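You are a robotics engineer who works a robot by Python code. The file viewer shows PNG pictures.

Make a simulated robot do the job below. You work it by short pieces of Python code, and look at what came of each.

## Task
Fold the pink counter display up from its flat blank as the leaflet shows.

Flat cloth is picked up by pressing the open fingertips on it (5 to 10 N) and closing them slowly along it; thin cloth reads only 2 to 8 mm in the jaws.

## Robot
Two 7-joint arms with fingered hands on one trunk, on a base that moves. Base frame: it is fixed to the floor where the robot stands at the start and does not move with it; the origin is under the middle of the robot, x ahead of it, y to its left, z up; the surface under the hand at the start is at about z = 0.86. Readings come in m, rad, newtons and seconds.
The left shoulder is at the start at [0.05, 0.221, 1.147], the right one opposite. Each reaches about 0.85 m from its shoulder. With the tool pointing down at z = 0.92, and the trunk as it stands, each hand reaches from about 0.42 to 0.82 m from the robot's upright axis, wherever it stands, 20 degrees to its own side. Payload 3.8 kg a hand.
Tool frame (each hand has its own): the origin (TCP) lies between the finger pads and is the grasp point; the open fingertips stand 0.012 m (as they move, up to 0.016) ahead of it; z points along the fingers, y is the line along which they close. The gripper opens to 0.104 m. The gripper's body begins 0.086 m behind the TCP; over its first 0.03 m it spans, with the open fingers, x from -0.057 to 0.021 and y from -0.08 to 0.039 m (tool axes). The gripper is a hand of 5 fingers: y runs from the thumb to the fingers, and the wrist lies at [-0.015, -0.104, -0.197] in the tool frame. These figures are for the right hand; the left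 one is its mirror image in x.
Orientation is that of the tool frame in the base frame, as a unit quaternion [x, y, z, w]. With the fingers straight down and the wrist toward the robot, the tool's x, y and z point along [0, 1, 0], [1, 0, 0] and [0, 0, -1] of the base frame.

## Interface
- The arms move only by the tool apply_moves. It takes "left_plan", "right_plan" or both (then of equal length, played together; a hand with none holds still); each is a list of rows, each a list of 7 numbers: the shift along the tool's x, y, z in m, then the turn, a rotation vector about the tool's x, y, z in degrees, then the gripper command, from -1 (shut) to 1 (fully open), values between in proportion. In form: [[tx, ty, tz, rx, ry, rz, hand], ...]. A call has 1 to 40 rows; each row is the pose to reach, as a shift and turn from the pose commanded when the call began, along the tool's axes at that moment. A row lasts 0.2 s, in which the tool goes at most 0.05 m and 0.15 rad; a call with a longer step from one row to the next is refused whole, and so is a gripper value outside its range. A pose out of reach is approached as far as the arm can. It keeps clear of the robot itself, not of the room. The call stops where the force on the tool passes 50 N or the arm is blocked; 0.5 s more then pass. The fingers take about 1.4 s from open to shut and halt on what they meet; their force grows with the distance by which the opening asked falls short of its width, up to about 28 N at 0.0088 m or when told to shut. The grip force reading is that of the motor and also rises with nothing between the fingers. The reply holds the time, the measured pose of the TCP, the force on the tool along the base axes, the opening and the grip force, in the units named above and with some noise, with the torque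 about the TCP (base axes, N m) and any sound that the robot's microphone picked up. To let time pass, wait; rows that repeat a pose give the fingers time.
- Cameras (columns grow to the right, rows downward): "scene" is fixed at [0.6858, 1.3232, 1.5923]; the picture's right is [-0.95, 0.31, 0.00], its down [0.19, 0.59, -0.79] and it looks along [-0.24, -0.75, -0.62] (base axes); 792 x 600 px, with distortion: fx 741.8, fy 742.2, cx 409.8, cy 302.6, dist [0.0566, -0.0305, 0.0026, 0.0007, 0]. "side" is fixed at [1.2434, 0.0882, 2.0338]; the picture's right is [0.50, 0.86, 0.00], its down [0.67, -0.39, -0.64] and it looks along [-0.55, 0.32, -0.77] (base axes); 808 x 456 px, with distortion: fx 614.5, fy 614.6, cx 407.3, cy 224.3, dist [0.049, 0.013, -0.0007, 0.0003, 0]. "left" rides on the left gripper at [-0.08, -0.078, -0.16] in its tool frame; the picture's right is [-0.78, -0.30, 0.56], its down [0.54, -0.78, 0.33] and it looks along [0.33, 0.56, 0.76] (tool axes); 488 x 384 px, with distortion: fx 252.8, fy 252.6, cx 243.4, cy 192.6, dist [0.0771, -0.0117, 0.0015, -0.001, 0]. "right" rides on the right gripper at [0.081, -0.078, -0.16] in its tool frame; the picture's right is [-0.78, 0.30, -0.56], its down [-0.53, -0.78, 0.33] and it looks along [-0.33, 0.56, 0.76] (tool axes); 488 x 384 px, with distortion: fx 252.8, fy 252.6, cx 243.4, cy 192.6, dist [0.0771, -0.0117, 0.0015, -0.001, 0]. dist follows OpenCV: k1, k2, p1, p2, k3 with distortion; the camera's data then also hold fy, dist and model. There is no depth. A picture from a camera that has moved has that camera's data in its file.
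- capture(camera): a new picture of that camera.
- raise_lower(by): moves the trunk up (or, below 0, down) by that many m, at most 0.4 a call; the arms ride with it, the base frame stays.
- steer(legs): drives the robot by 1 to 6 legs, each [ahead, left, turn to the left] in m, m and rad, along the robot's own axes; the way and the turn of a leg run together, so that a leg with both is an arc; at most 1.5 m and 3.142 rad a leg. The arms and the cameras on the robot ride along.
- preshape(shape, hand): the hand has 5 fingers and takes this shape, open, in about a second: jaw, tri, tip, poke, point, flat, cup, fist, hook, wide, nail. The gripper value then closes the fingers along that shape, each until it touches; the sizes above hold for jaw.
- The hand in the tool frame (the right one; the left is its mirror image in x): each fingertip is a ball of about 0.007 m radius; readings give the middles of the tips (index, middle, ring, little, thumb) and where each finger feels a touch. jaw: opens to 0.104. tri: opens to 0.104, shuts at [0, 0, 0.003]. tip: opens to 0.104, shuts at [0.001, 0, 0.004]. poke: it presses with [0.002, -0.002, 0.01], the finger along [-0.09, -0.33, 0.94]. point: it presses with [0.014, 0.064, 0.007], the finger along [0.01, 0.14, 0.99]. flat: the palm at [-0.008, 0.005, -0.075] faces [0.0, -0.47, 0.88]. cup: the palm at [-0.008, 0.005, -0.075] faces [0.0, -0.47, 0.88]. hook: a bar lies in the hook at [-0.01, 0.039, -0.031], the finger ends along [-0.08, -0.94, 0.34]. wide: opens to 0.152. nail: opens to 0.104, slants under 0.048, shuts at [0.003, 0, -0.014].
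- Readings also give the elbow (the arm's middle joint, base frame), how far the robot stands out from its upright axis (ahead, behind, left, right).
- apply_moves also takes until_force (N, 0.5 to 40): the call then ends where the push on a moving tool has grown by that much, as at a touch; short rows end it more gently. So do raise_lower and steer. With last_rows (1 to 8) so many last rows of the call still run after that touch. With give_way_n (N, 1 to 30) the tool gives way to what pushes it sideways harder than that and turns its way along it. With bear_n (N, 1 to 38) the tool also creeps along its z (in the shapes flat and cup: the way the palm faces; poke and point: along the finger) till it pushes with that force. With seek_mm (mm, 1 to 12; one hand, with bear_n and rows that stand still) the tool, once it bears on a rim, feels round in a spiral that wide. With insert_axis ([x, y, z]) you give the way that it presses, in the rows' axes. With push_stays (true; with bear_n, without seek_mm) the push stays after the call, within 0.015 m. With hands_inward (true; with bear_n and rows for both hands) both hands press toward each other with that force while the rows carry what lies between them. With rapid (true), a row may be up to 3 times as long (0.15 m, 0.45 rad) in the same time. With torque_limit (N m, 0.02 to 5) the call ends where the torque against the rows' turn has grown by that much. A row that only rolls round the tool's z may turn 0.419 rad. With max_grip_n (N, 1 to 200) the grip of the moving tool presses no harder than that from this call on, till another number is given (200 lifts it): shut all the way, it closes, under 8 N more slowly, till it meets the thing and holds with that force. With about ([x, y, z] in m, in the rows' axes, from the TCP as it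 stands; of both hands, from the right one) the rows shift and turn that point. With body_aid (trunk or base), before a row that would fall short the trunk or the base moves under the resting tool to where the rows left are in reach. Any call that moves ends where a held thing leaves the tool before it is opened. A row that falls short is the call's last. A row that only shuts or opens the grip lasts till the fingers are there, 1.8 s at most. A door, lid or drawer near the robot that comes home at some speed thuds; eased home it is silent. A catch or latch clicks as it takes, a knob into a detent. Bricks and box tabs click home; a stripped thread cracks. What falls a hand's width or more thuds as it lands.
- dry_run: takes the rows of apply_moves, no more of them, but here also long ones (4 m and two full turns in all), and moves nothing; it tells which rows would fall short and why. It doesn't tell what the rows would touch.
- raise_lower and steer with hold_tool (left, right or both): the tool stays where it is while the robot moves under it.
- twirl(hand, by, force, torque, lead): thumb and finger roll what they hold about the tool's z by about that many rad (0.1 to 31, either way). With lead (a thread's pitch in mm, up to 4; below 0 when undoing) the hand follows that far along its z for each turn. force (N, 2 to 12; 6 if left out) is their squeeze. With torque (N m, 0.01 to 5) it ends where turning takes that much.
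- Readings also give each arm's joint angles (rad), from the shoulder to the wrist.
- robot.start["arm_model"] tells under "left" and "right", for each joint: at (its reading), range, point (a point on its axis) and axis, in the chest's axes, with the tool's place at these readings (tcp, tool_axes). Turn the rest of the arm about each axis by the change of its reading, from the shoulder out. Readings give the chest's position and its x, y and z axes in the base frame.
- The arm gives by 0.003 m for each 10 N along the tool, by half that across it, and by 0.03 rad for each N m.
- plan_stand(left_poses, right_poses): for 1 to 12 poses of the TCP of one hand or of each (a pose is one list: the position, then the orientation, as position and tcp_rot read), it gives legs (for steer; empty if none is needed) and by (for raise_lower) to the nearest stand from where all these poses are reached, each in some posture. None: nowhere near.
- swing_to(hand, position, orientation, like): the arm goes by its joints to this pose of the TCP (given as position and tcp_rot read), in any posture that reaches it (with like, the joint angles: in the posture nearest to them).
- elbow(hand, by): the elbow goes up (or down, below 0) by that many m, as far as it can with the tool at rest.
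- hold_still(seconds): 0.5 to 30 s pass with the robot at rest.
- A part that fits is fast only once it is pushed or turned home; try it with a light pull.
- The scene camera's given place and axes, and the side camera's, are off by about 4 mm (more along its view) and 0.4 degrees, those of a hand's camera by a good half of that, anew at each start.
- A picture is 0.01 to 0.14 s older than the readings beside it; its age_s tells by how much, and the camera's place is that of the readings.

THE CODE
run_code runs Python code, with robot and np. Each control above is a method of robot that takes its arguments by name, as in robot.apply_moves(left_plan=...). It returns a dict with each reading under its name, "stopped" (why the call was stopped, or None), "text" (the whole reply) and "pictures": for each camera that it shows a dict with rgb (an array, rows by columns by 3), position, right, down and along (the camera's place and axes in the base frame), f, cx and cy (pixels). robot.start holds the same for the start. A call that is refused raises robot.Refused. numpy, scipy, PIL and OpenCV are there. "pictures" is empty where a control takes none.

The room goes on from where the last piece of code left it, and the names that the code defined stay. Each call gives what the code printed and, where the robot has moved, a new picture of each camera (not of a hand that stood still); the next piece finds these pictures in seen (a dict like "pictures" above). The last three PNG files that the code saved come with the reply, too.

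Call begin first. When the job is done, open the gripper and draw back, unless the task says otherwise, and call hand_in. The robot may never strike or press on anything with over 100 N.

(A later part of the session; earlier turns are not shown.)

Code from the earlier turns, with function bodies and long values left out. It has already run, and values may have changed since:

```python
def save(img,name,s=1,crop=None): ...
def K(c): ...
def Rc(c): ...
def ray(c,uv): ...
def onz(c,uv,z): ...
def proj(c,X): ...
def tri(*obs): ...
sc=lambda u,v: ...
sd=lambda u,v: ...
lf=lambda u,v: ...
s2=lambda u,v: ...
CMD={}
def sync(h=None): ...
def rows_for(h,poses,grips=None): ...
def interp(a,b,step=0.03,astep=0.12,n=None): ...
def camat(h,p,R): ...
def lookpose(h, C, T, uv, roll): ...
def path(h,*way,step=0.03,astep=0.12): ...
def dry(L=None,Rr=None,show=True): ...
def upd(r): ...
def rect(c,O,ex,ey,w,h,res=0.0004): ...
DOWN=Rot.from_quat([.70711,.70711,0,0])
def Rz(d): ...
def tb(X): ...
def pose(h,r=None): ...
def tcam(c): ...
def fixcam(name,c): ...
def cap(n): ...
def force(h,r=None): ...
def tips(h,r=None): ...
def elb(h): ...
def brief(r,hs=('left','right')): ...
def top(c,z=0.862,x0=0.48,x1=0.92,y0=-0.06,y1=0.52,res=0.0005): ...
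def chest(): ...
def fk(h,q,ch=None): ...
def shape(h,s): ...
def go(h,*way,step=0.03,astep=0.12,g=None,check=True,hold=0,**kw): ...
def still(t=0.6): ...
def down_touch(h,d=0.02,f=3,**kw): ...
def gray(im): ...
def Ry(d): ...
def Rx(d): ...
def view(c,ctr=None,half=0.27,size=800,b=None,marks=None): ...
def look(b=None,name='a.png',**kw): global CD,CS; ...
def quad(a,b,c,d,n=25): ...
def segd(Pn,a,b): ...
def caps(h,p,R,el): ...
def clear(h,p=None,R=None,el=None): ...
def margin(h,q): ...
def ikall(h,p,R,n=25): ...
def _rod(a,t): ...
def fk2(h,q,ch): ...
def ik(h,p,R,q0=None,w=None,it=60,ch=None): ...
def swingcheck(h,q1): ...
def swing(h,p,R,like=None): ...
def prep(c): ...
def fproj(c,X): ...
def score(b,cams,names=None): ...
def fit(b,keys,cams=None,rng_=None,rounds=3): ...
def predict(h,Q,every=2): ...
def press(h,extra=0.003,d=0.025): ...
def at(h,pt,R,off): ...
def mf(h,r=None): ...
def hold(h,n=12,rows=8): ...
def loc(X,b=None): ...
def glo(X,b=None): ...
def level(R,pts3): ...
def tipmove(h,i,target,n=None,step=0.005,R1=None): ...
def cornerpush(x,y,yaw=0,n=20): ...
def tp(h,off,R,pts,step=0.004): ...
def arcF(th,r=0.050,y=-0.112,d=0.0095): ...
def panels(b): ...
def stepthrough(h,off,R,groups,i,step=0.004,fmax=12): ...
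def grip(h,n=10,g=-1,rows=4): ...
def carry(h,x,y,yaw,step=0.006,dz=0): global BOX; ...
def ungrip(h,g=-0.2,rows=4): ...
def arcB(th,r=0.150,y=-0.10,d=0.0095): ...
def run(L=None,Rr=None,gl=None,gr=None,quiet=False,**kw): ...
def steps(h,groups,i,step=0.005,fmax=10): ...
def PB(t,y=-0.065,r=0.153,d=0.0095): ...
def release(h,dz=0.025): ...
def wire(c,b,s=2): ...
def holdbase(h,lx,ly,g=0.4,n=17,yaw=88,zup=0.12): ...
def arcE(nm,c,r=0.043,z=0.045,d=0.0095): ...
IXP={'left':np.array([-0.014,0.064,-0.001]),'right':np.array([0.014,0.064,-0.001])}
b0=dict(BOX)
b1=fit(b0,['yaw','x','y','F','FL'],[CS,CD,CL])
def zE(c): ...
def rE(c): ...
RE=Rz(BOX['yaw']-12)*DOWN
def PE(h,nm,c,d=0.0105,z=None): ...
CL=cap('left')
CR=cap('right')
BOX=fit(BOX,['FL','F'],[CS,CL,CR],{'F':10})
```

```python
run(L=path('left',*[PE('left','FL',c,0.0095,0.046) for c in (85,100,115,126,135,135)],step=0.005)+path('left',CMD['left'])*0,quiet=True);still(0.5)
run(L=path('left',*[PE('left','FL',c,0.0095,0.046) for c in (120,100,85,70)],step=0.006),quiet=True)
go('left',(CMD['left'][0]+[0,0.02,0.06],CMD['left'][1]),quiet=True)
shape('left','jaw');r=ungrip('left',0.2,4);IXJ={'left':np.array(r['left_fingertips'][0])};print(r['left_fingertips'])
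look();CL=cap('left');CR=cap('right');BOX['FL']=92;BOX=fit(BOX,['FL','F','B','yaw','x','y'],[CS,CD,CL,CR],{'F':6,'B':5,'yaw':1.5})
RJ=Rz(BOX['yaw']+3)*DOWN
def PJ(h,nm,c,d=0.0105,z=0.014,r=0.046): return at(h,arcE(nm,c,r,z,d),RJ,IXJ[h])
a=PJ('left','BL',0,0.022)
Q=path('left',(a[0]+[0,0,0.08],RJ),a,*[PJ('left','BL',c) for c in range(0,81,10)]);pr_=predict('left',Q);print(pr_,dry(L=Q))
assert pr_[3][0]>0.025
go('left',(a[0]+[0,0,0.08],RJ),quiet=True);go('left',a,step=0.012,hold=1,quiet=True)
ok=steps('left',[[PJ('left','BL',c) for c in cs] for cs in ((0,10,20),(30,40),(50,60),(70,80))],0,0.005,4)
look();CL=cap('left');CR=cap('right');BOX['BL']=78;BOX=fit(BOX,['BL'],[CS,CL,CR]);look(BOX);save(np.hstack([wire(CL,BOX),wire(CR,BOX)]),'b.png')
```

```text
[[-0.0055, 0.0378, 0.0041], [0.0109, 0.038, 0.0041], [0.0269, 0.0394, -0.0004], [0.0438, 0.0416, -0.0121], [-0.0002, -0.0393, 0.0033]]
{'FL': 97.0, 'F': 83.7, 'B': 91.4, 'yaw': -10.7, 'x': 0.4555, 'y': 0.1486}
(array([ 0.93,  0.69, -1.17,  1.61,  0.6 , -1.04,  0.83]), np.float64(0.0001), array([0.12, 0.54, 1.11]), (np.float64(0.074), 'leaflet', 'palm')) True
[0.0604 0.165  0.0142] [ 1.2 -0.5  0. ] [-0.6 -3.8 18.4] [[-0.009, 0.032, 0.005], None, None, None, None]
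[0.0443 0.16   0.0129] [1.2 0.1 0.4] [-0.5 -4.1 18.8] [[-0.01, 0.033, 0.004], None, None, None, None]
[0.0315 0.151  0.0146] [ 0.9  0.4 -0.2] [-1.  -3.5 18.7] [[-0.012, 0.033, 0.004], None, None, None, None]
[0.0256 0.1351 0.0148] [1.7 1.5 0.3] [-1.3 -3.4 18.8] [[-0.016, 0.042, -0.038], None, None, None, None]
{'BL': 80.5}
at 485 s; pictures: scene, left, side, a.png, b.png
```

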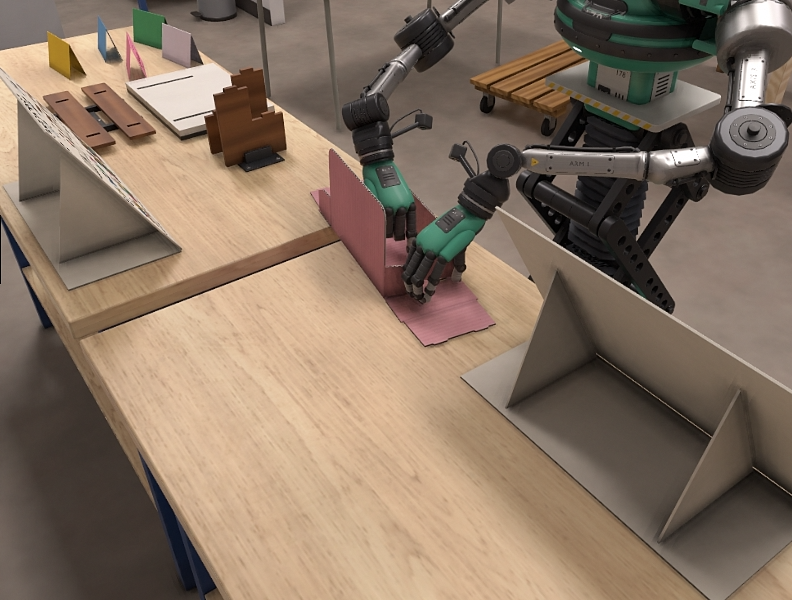

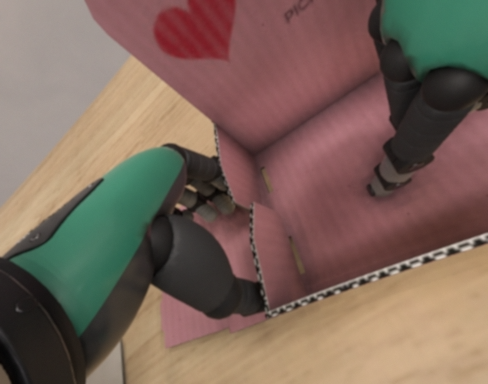

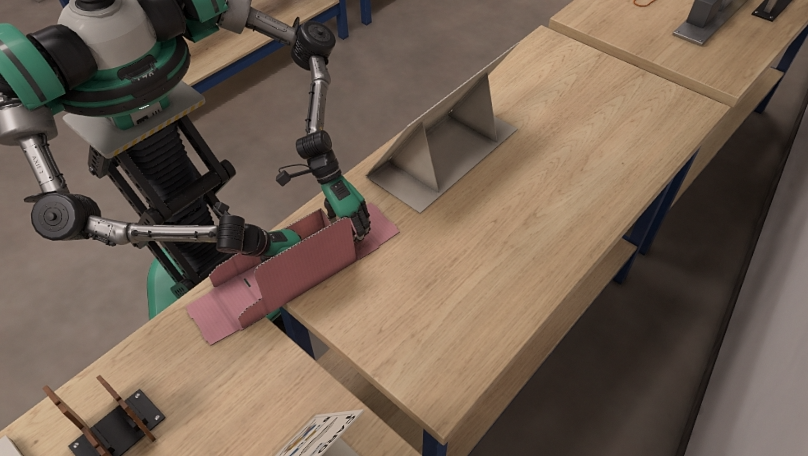

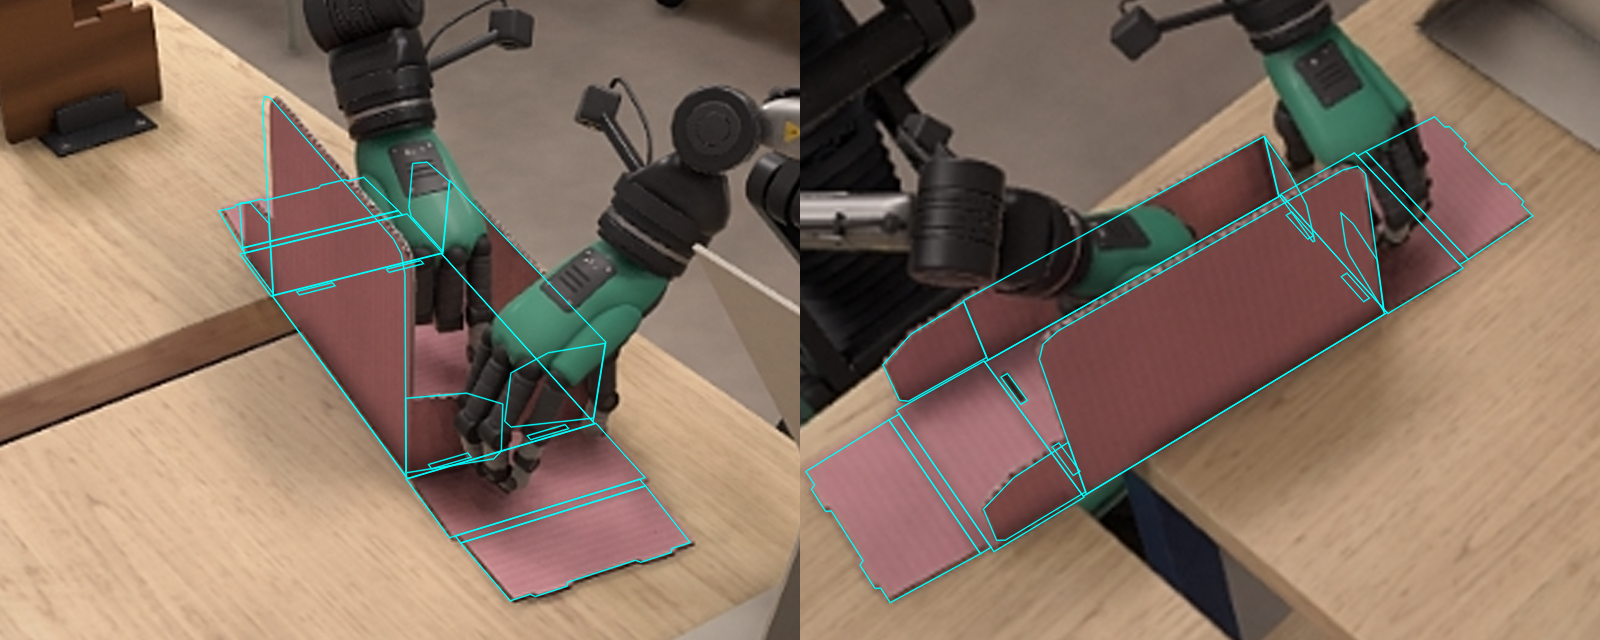

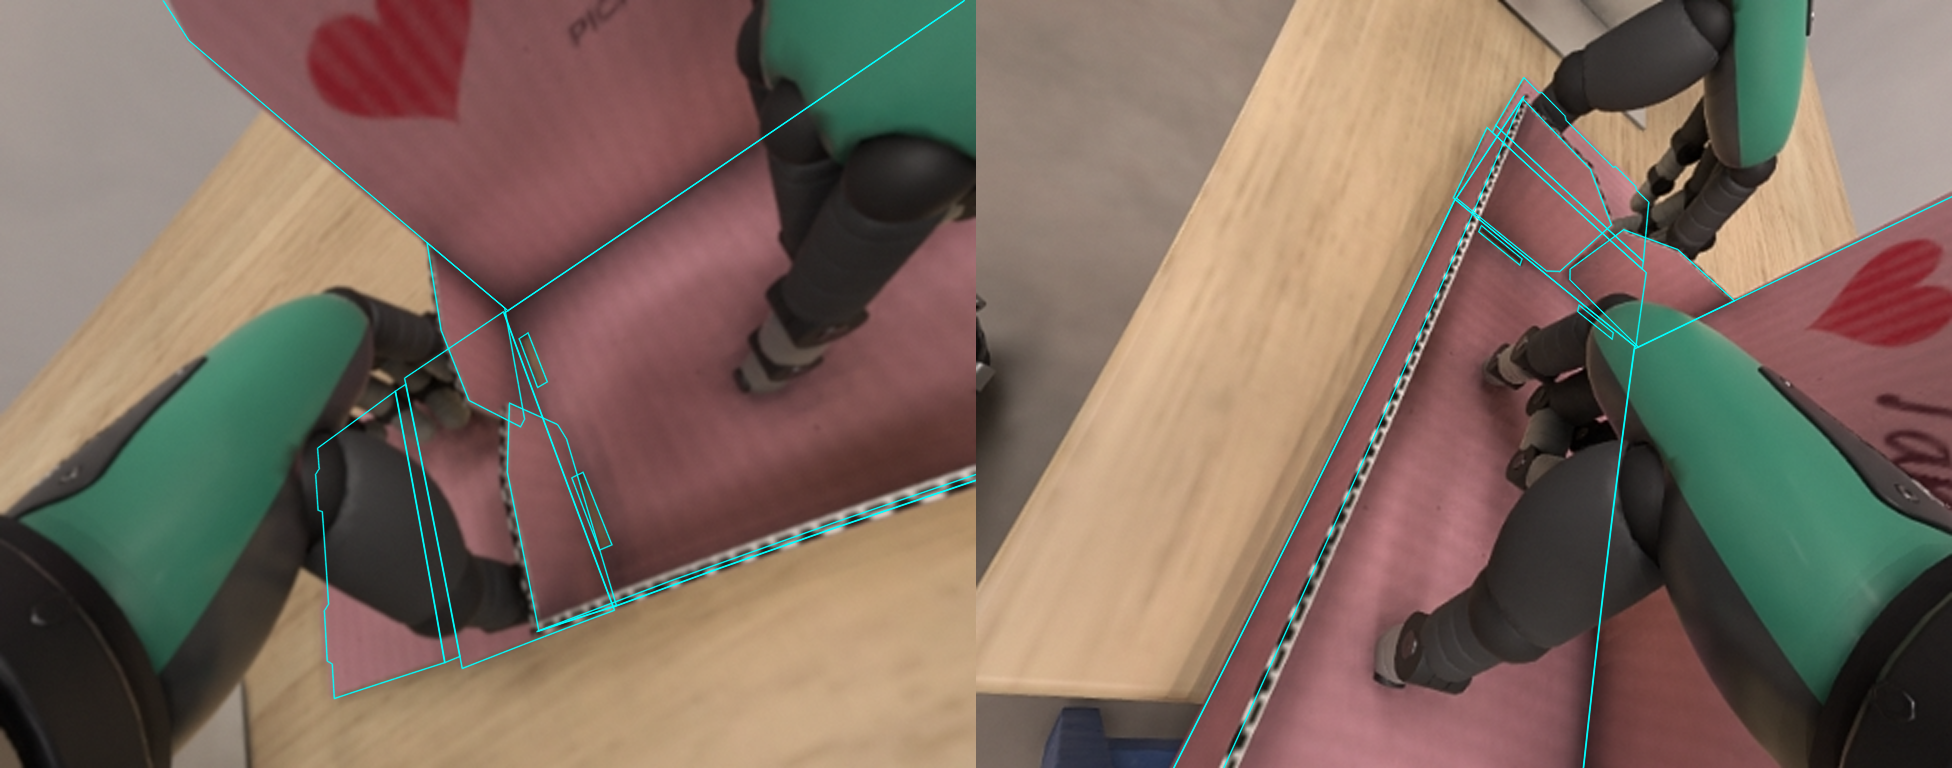

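```python
run(L=path('left',*[PJ('left','BL',c) for c in (65,50,35)],PJ('left','BL',25,0.012),step=0.006),quiet=True)
go('left',(CMD['left'][0]+[0,0,0.09],CMD['left'][1]),step=0.015,quiet=True)
shape('left','point');still(0.8)
look();CL=cap('left');CR=cap('right');BOX['BL']=42;BOX=fit(BOX,['BL'],[CS,CL,CR])
RE=Rz(BOX['yaw']-8)*DOWN
c0=BOX['BL']-16
a=PE('left','BL',c0,0.0095,0.046);a=at('left',arcE('BL',c0,0.046,0.046,0.0095),RE,IXP['left'])
def PH(h,nm,c,d=0.0095,r=0.046,z=0.046): return at(h,arcE(nm,c,r,z,d),RE,IXP[h])
Q=path('left',(a[0]+[0,0,0.06],RE),a,*[PH('left','BL',c) for c in range(50,135,10)]);pr_=predict('left',Q);print(pr_,dry(L=Q))
go('left',(a[0]+[0,0,0.06],RE),quiet=True);go('left',a,step=0.012,hold=1,quiet=True)
ok=steps('left',[[PH('left','BL',c) for c in cs] for cs in ((40,50,60),(70,80),(90,100),(110,120),(127,133))],0,0.005,3.5)
look();CL=cap('left');CR=cap('right');BOX['BL']=125;BOX=fit(BOX,['BL'],[CS,CL,CR]);look(BOX);save(np.hstack([wire(CL,BOX),wire(CR,BOX)]),'b.png')
```

```text
{'BL': 45.9}
(array([ 0.97,  0.76, -1.18,  1.74,  0.73, -1.02,  0.67]), np.float64(0.0), array([0.12, 0.56, 1.12]), (np.float64(0.073), 'leaflet', 'wrist')) True
[0.0302 0.1488 0.0477] [0.2 0.  0.2] [-1.1 -3.  18.5] []
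[0.0212 0.137  0.046 ] [0.8 0.4 0. ] [-1.6 -2.6 18.5] [[-0.021, 0.061, -0.004], None, None, None, None]
[0.0178 0.1187 0.0456] [-0.1  0.7  0.4] [-1.5 -2.6 18.4] [[-0.02, 0.065, -0.001], None, None, None, None]
[0.0194 0.103  0.0465] [-0.1  0.9  0.2] [-1.3 -2.5 18.2] [[-0.02, 0.068, -0.001], None, None, None, None]
[0.0242 0.0939 0.0456] [-0.   0.9  0.7] [-1.3 -2.7 18.4] [[-0.018, 0.069, -0.002], None, None, None, None]
{'BL': 136.7}
at 503 s; pictures: scene, left, side, a.png, b.png
```

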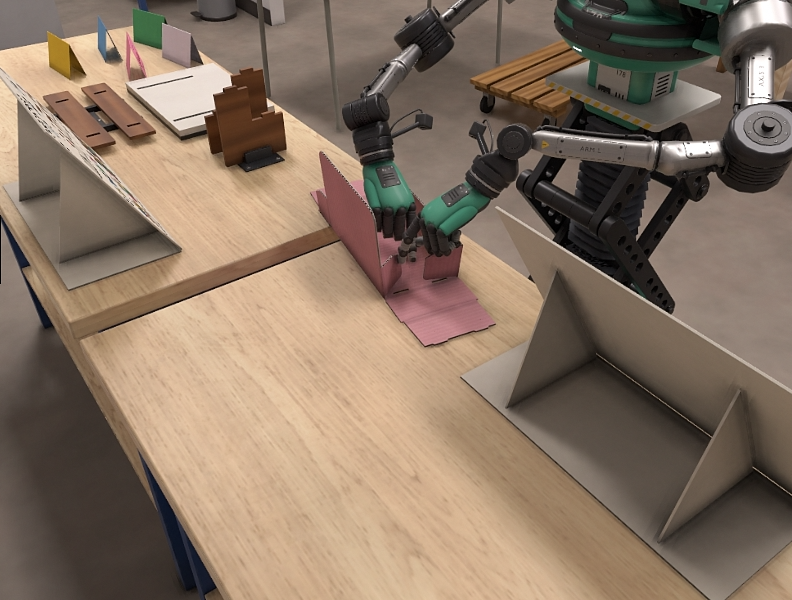

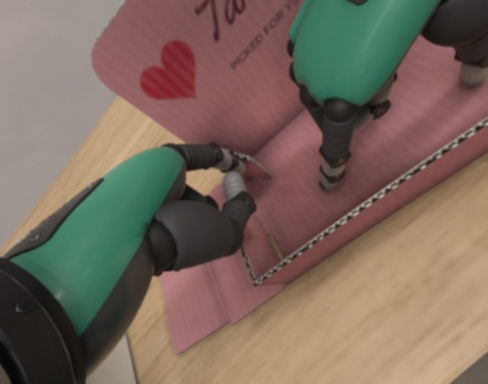

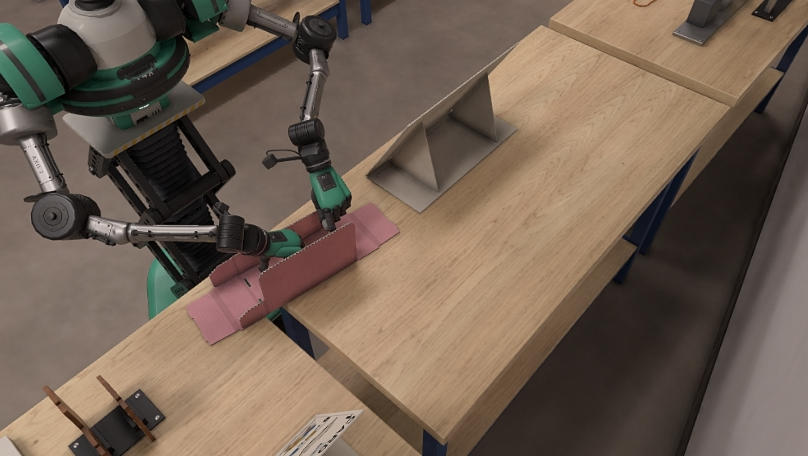

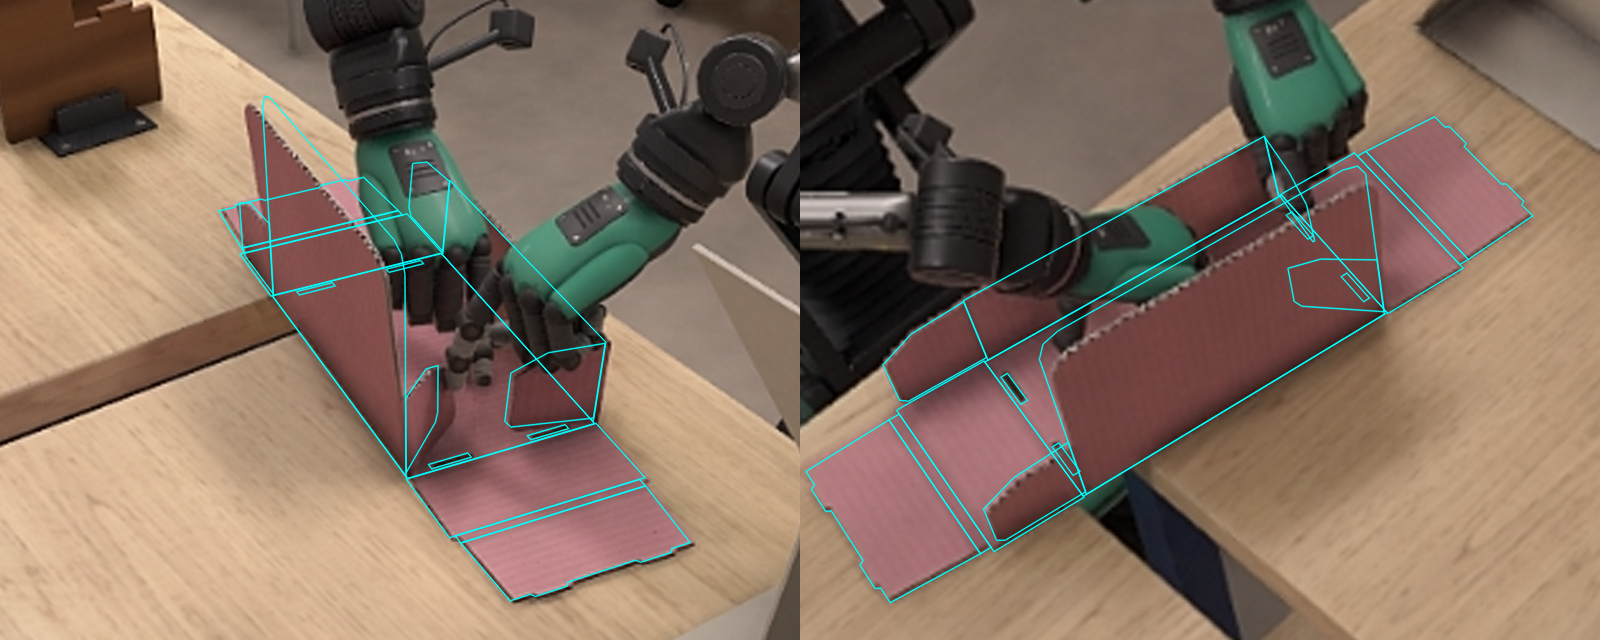

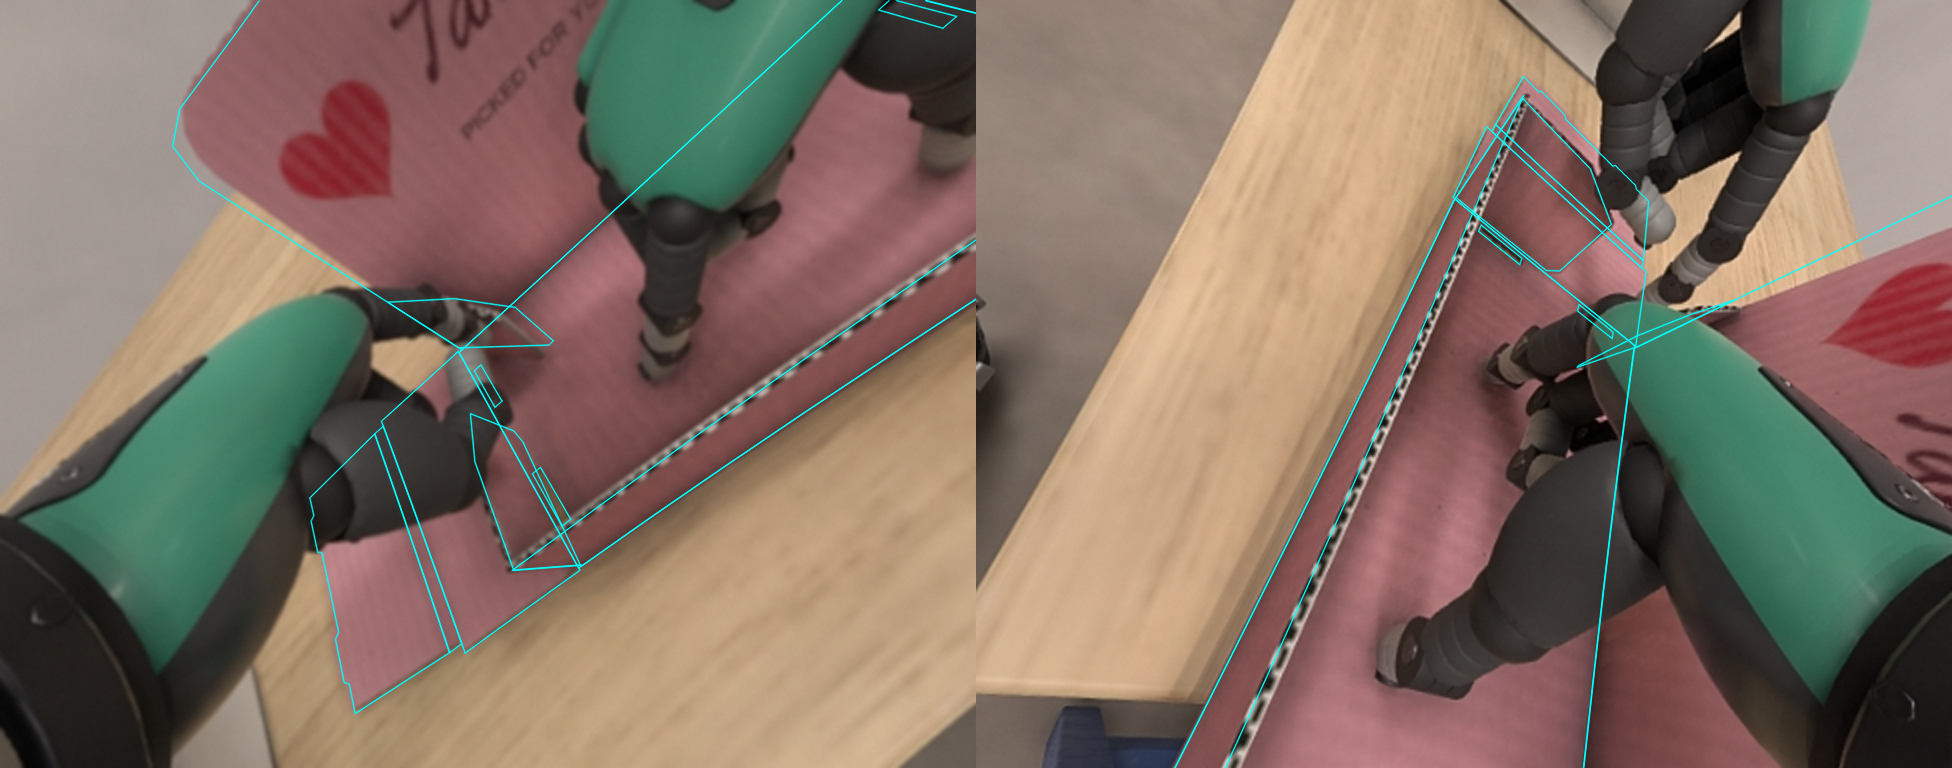

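```python
run(L=path('left',*[PH('left','BL',c) for c in (120,105,90,75,68)],step=0.006),quiet=True)
go('left',(CMD['left'][0]+[0,0.01,0.07],CMD['left'][1]),step=0.015,hold=2,quiet=True)
def allcams():
    global CL,CR
    look();CL=cap('left');CR=cap('right');return [CS,CD,CL,CR]
def show():
    look(BOX);save(np.hstack([wire(CL,BOX),wire(CR,BOX)]),'b.png')
BOX.update(BL=92,B=89);BOX=fit(BOX,['B','BL','F','FL'],allcams(),{'B':6,'F':6,'FL':10});show()
```

```text
{'B': 86.2, 'BL': 87.0, 'F': 83.2, 'FL': 91.7}
at 507 s; pictures: scene, left, side, a.png, b.png
```

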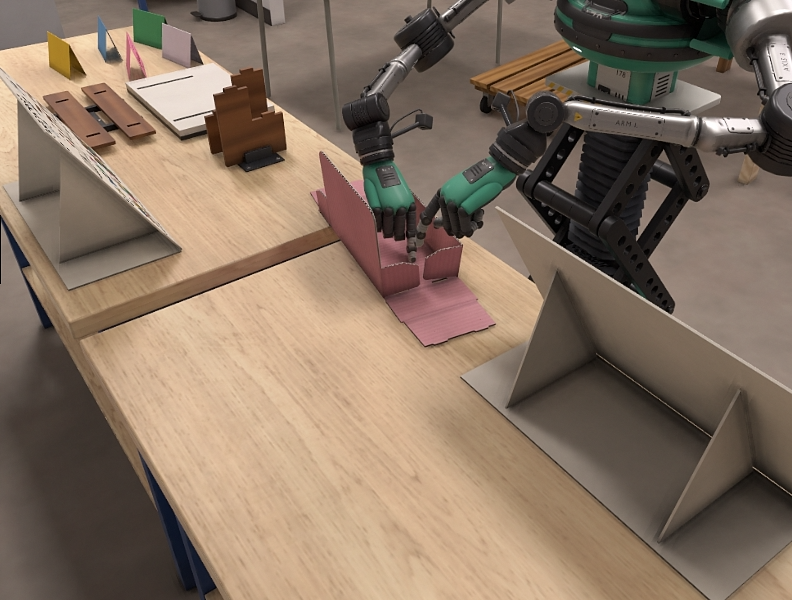

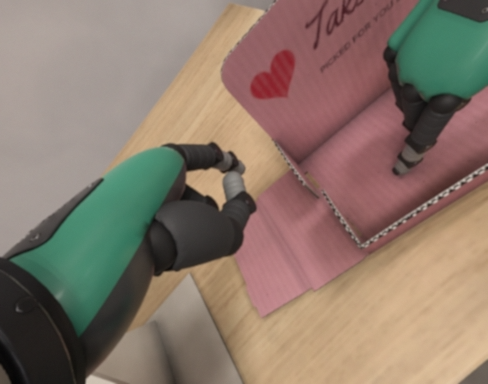

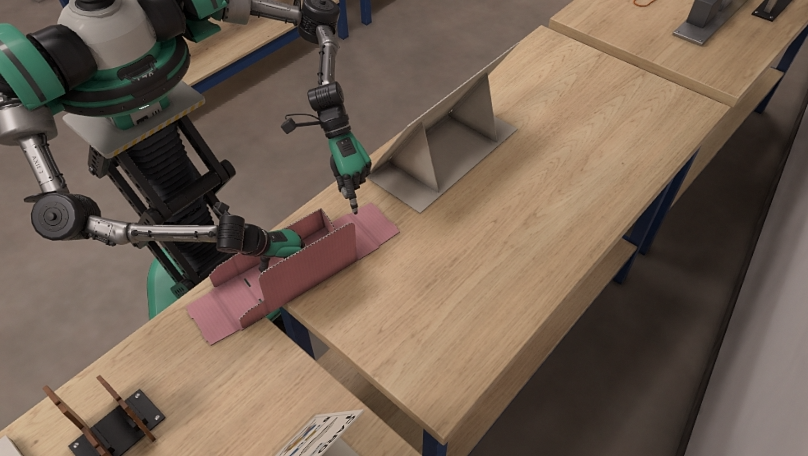

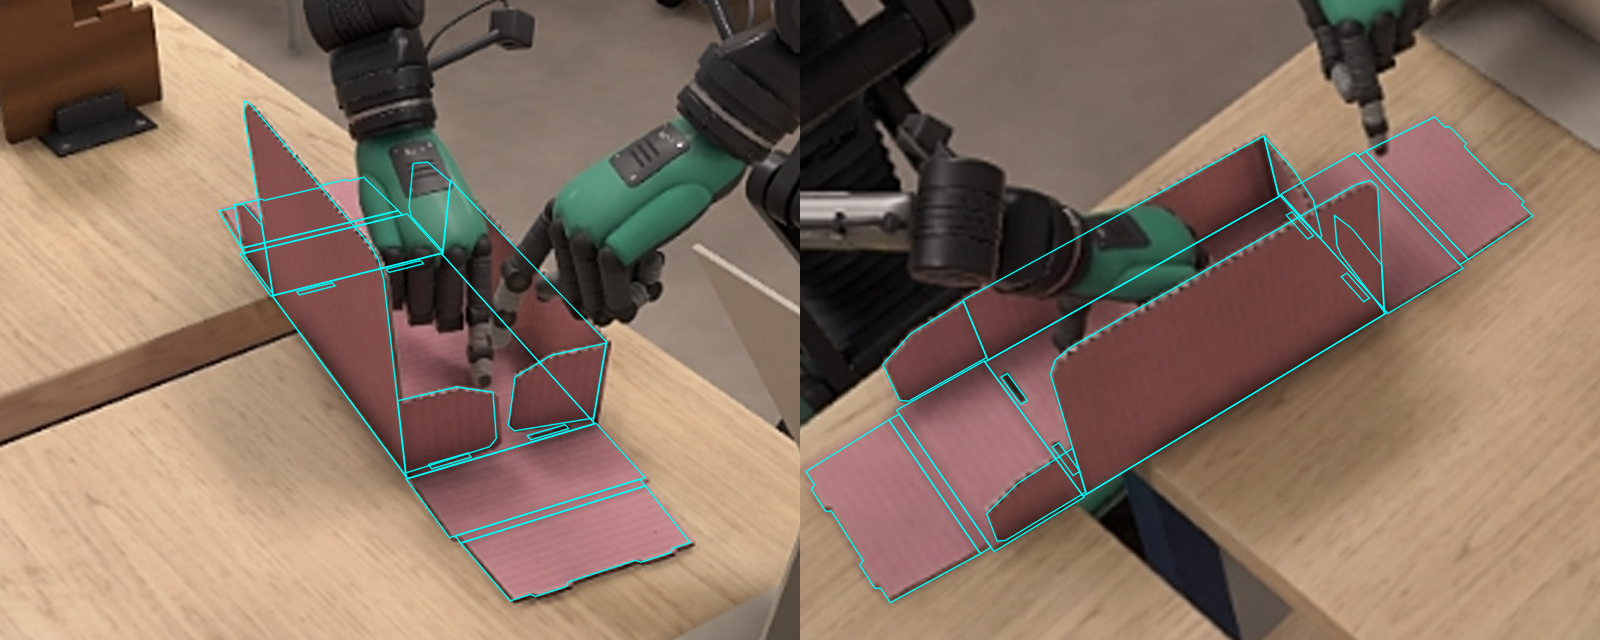

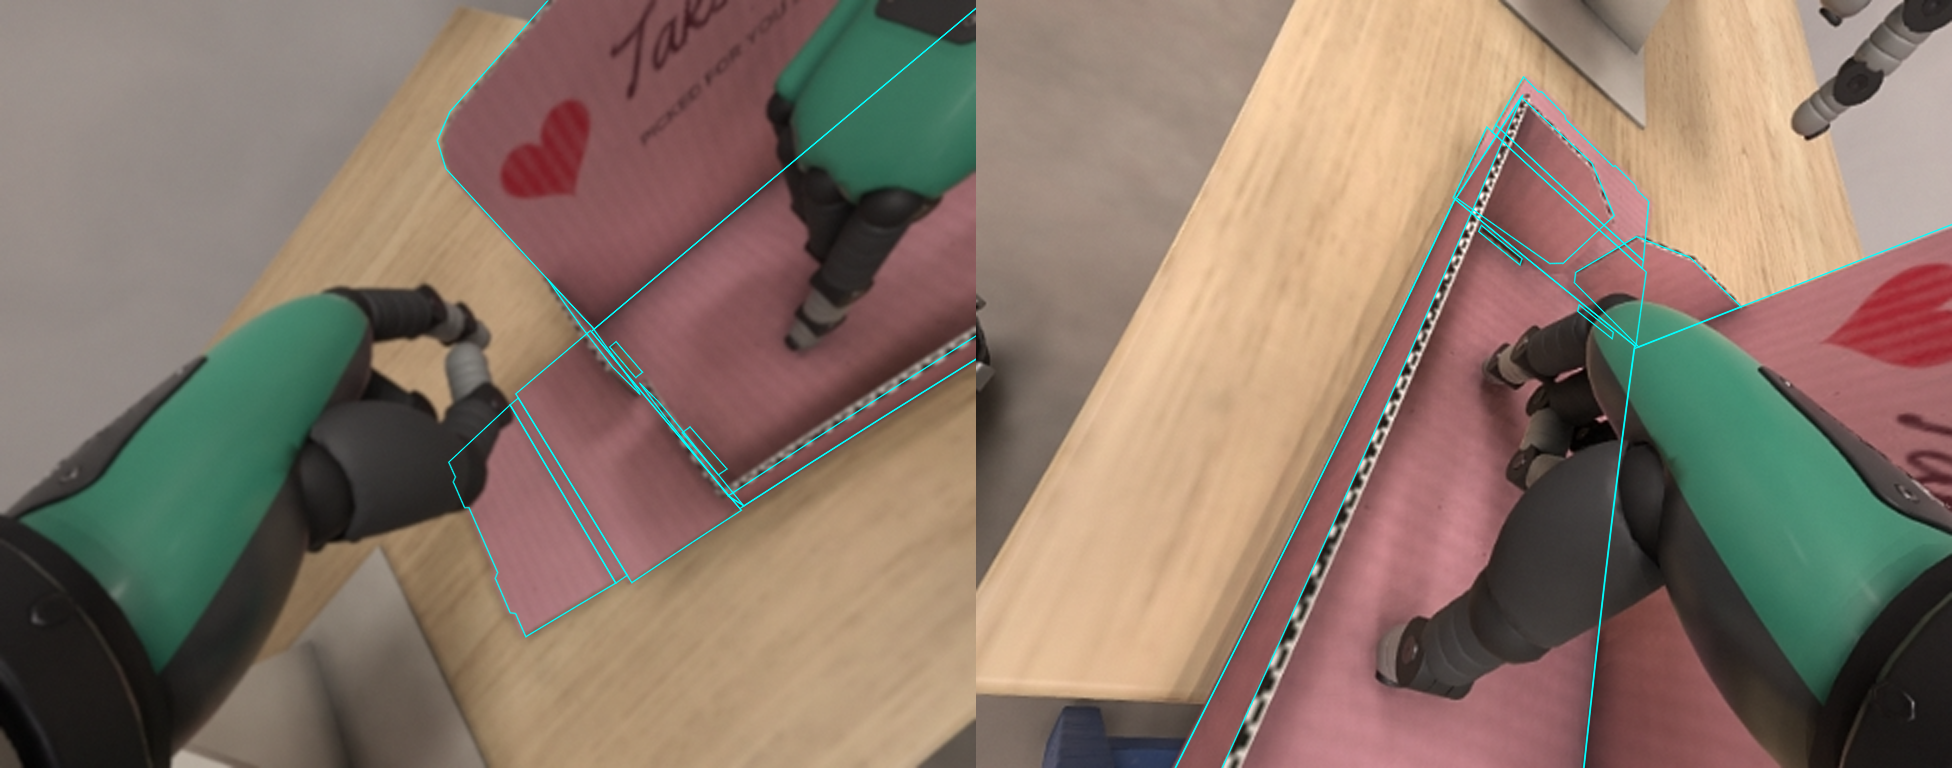

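```python
go('left',(CMD['left'][0]+[-0.02,0.02,0.06],CMD['left'][1]),quiet=True)
release('right',0.03)
go('right',(CMD['right'][0]+[0,0,0.07],CMD['right'][1]),((0.33,-0.04,1.0),Rz(20)*DOWN),quiet=True)
shape('right','point');shape('left','tip')
holdbase('left',-0.018,0.012,g=0.8,n=18,zup=0.1)
BOX=fit(BOX,['yaw','x','y','F','B','FR','BR'],allcams(),{'B':4,'F':4,'FR':6,'BR':6,'yaw':2})
RE=Rz(BOX['yaw']+12)*DOWN
a=PE('right','FR',0,0.024)
Q=path('right',(a[0]+[0,0,0.07],RE),a,*[PE('right','FR',c) for c in range(0,135,10)]);print(predict('right',Q),dry(Rr=Q))
go('right',(a[0]+[0,0,0.07],RE),quiet=True);go('right',a,step=0.012,hold=1,quiet=True)
ok=steps('right',[[PE('right','FR',c) for c in cs] for cs in ((0,10,20),(30,40),(50,60),(70,80,90))],0,0.005,3)
if ok: ok=steps('right',[[PE('right','FR',c,0.0095) for c in cs] for cs in ((100,110),(120,128,134))],0,0.005,3)
BOX['FR']=128;BOX=fit(BOX,['FR'],allcams());show()
```

```text
(array([ 1.12,  0.3 , -1.17,  1.01,  1.63, -1.24, -1.21]), np.float64(0.0001), array([0.19, 0.43, 1.12]), (np.float64(0.092), 'leaflet', 'palm'))
t=526.4 stop=None
 left p=[0.4398 0.1623 0.8709] F=[-2.3  3.2 18.6] w=0.0963 elbow=[0.19 0.43 1.11]
  | left_mean force: [-1.57, 2.21, 15.54]
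  | left_touch: [[-0.0008, 0.0561, 0.0072], -, -, -, [-0.0011, -0.0553, 0.009]]
  | right_mean force: [0.03, 0.05, -0.18]
{'yaw': -10.6, 'x': 0.4543, 'y': 0.1464, 'F': 84.1, 'B': 85.9, 'FR': -1.0, 'BR': 2.0}
(array([ 0.6 ,  0.76, -0.95,  2.12,  0.34, -1.41,  1.05]), np.float64(0.0), array([ 0.07, -0.25,  1.07]), (np.float64(0.218), 'holder', 'palm')) True
[-0.0615 -0.1708  0.0109] [-0.9 -0.2  0.1] [-0.6 -0.5 18.3] [[0.01, 0.069, -0.003], None, None, None, None]
[-0.0452 -0.1647  0.0109] [-1.  -0.3  0.2] [-0.7  0.2 18.4] [[0.019, 0.068, -0.003], None, None, None, None]
[-0.0304 -0.1538  0.0115] [-0.7 -0.7  0. ] [-0.3 -0.5 18.4] [[0.019, 0.069, -0.004], None, None, None, None]
[-0.0234 -0.1278  0.0425] [ 0.1 -0.9 -0.2] [-0.4 -0.6 18.7] [[0.018, 0.069, -0.002], None, None, None, None]
[-0.0226 -0.1105  0.0432] [-0.1 -0.4  0.1] [-0.5 -0.7 18.6] [[0.02, 0.059, -0.013], None, None, None, None]
[-0.0294 -0.0931  0.0433] [ 0.3 -1.3 -0. ] [-0.7 -0.5 18.7] [[0.018, 0.056, -0.014], None, None, None, None]
{'FR': 130.2}
at 542 s; pictures: scene, right, left, side, a.png, b.png
```

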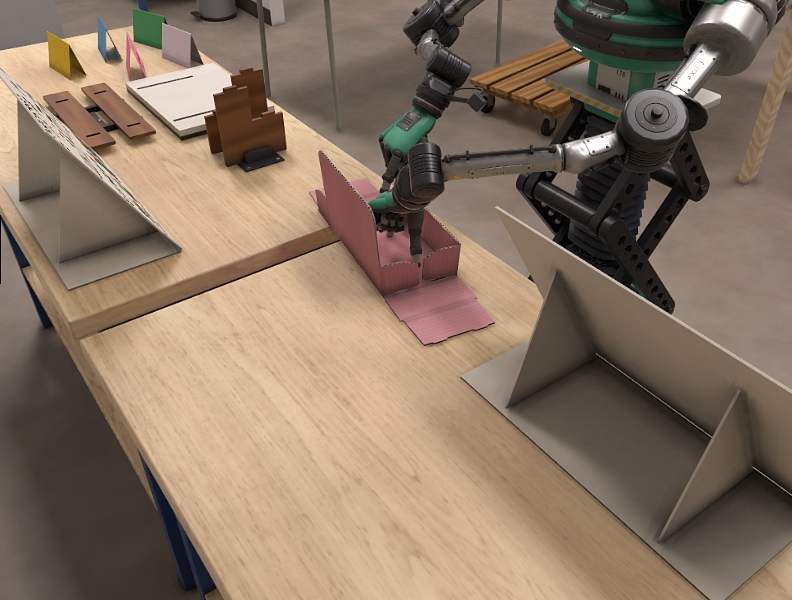

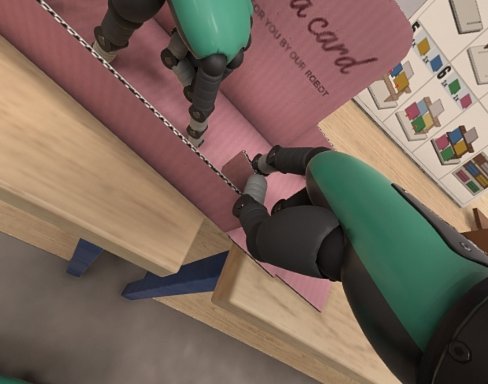

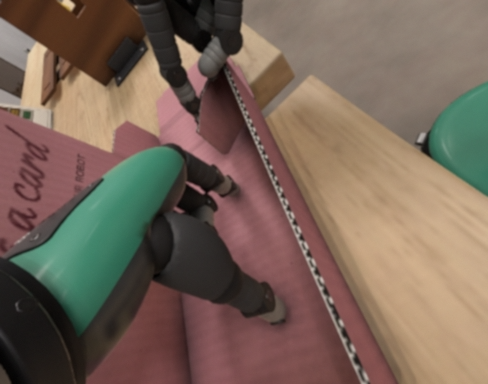

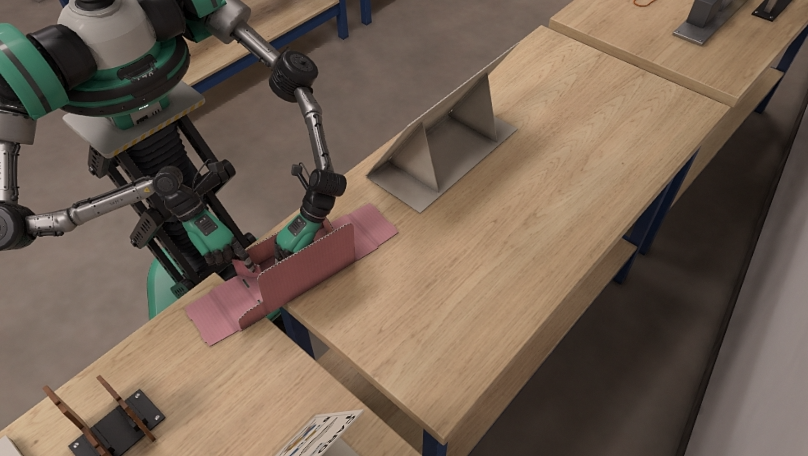

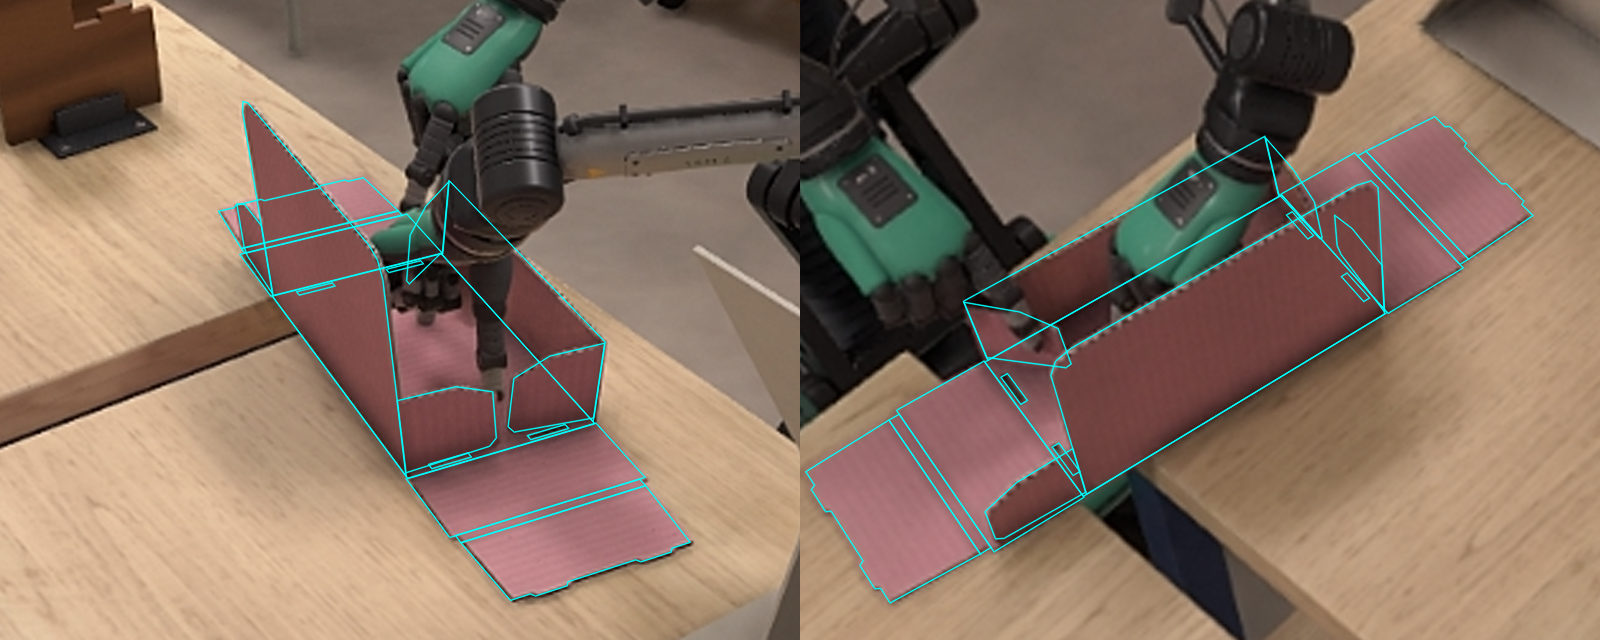

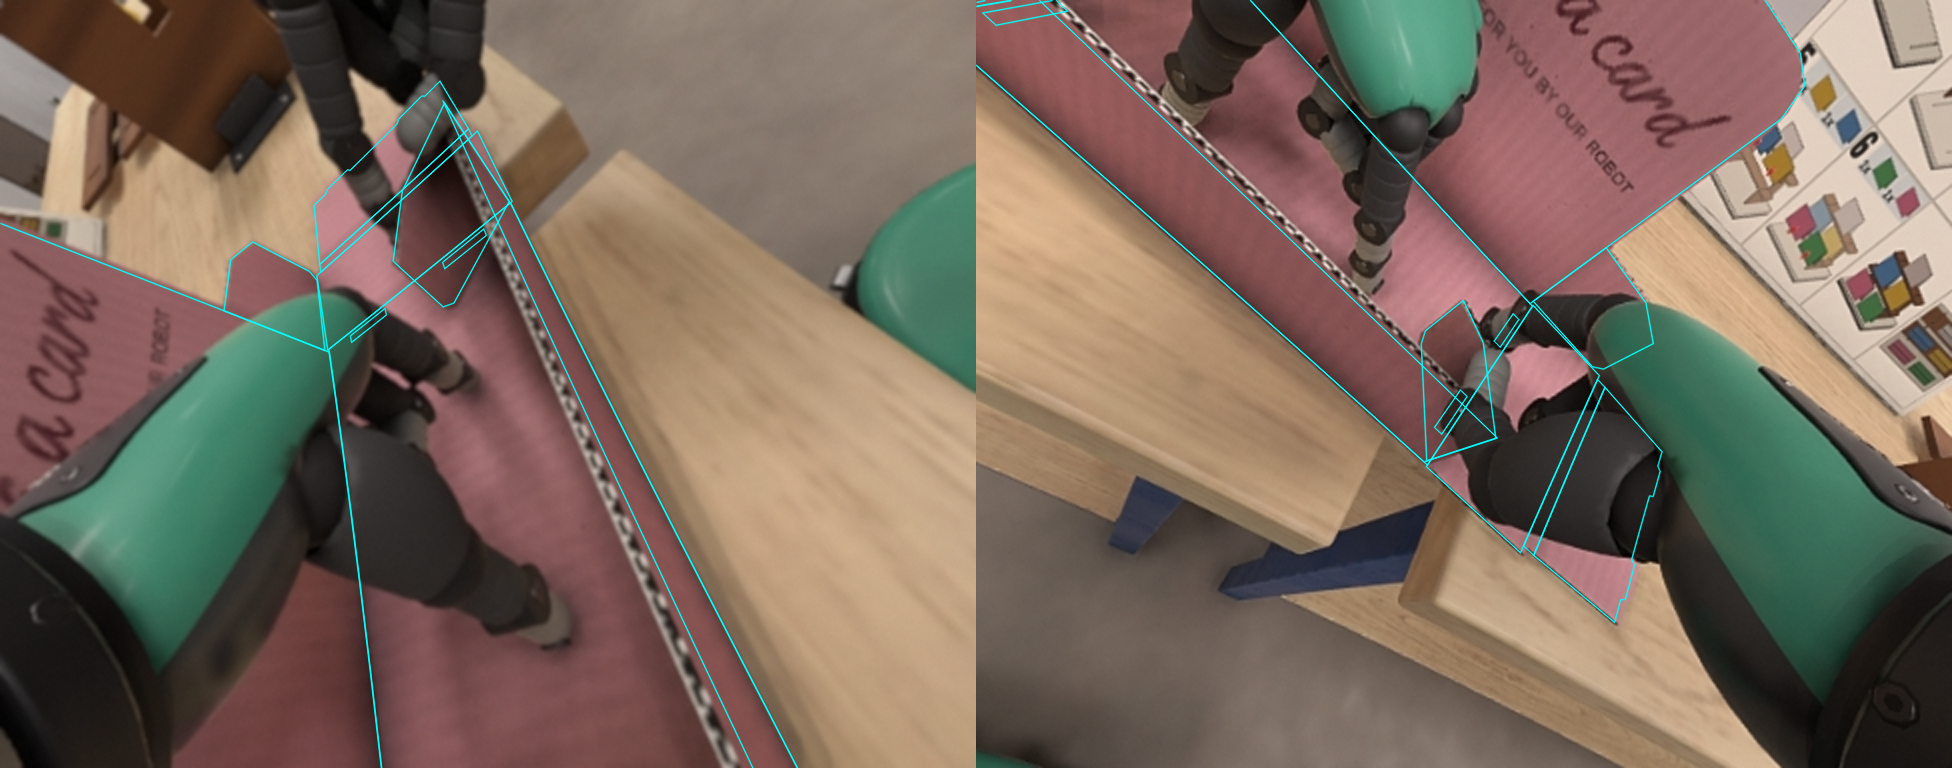

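```python
run(Rr=path('right',*[PE('right','FR',c,0.0095,0.047) for c in (120,100,85,70)],step=0.006),quiet=True)
go('right',(CMD['right'][0]+[0,-0.02,0.06],CMD['right'][1]),hold=2,quiet=True);sync('right')
shape('right','jaw');r=ungrip('right',0.2,4);IXJ['right']=np.array(r['right_fingertips'][0]);print(IXJ)
BOX['FR']=90;BOX=fit(BOX,['FR','F'],allcams(),{'F':6})
RJ=Rz(BOX['yaw']-2)*DOWN
a=PJ('right','BR',0,0.025)
Q=path('right',(a[0]+[0,0,0.08],RJ),a,*[PJ('right','BR',c) for c in range(0,81,10)]);pr_=predict('right',Q);print(pr_,dry(Rr=Q))
go('right',(a[0]+[0,0,0.08],RJ),quiet=True);go('right',a,step=0.012,hold=1,quiet=True)
ok=steps('right',[[PJ('right','BR',c) for c in cs] for cs in ((0,10,20),(30,40),(50,60),(70,78))],0,0.005,3.5)
BOX['BR']=78;BOX=fit(BOX,['BR'],allcams())
if ok:
    run(Rr=path('right',*[PJ('right','BR',c) for c in (65,50,35)],PJ('right','BR',25,0.012),step=0.006),quiet=True)
    go('right',(CMD['right'][0]+[0,0,0.09],CMD['right'][1]),step=0.015,quiet=True)
    shape('right','point');still(0.8)
    BOX['BR']=44;BOX=fit(BOX,['BR','B'],allcams(),{'B':6})
show()
```

```text
{'left': array([-0.0055,  0.0378,  0.0041]), 'right': array([0.0064, 0.0372, 0.0038])}
{'FR': 87.2, 'F': 84.1}
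(array([ 0.65,  0.65, -0.93,  1.84,  0.28, -1.41,  1.14]), np.float64(0.0001), array([ 0.09, -0.23,  1.06]), (np.float64(0.197), 'holder', 'palm')) True
[ 0.0645 -0.165   0.0149] [ 1.1 -0.2  0.1] [-0.5 -0.2 18.8] [[0.007, 0.033, 0.004], None, None, None, None]
[ 0.0478 -0.1601  0.0135] [ 1.5 -0.2  0.2] [-0.2 -0.1 19.2] [[0.009, 0.033, 0.004], None, None, None, None]
[ 0.0355 -0.1495  0.0123] [ 0.3 -1.  -0.3] [-0.5 -0.3 19.1] [[0.015, 0.039, -0.038], None, None, None, None]
[ 0.0262 -0.1387  0.0133] [ 0.3 -1.1  0.2] [-0.5 -0.5 19.3] [[0.016, 0.04, -0.039], None, None, None, None]
{'BR': 79.7}
{'BR': 50.7, 'B': 85.4}
at 565 s; pictures: scene, right, side, a.png, b.png
```

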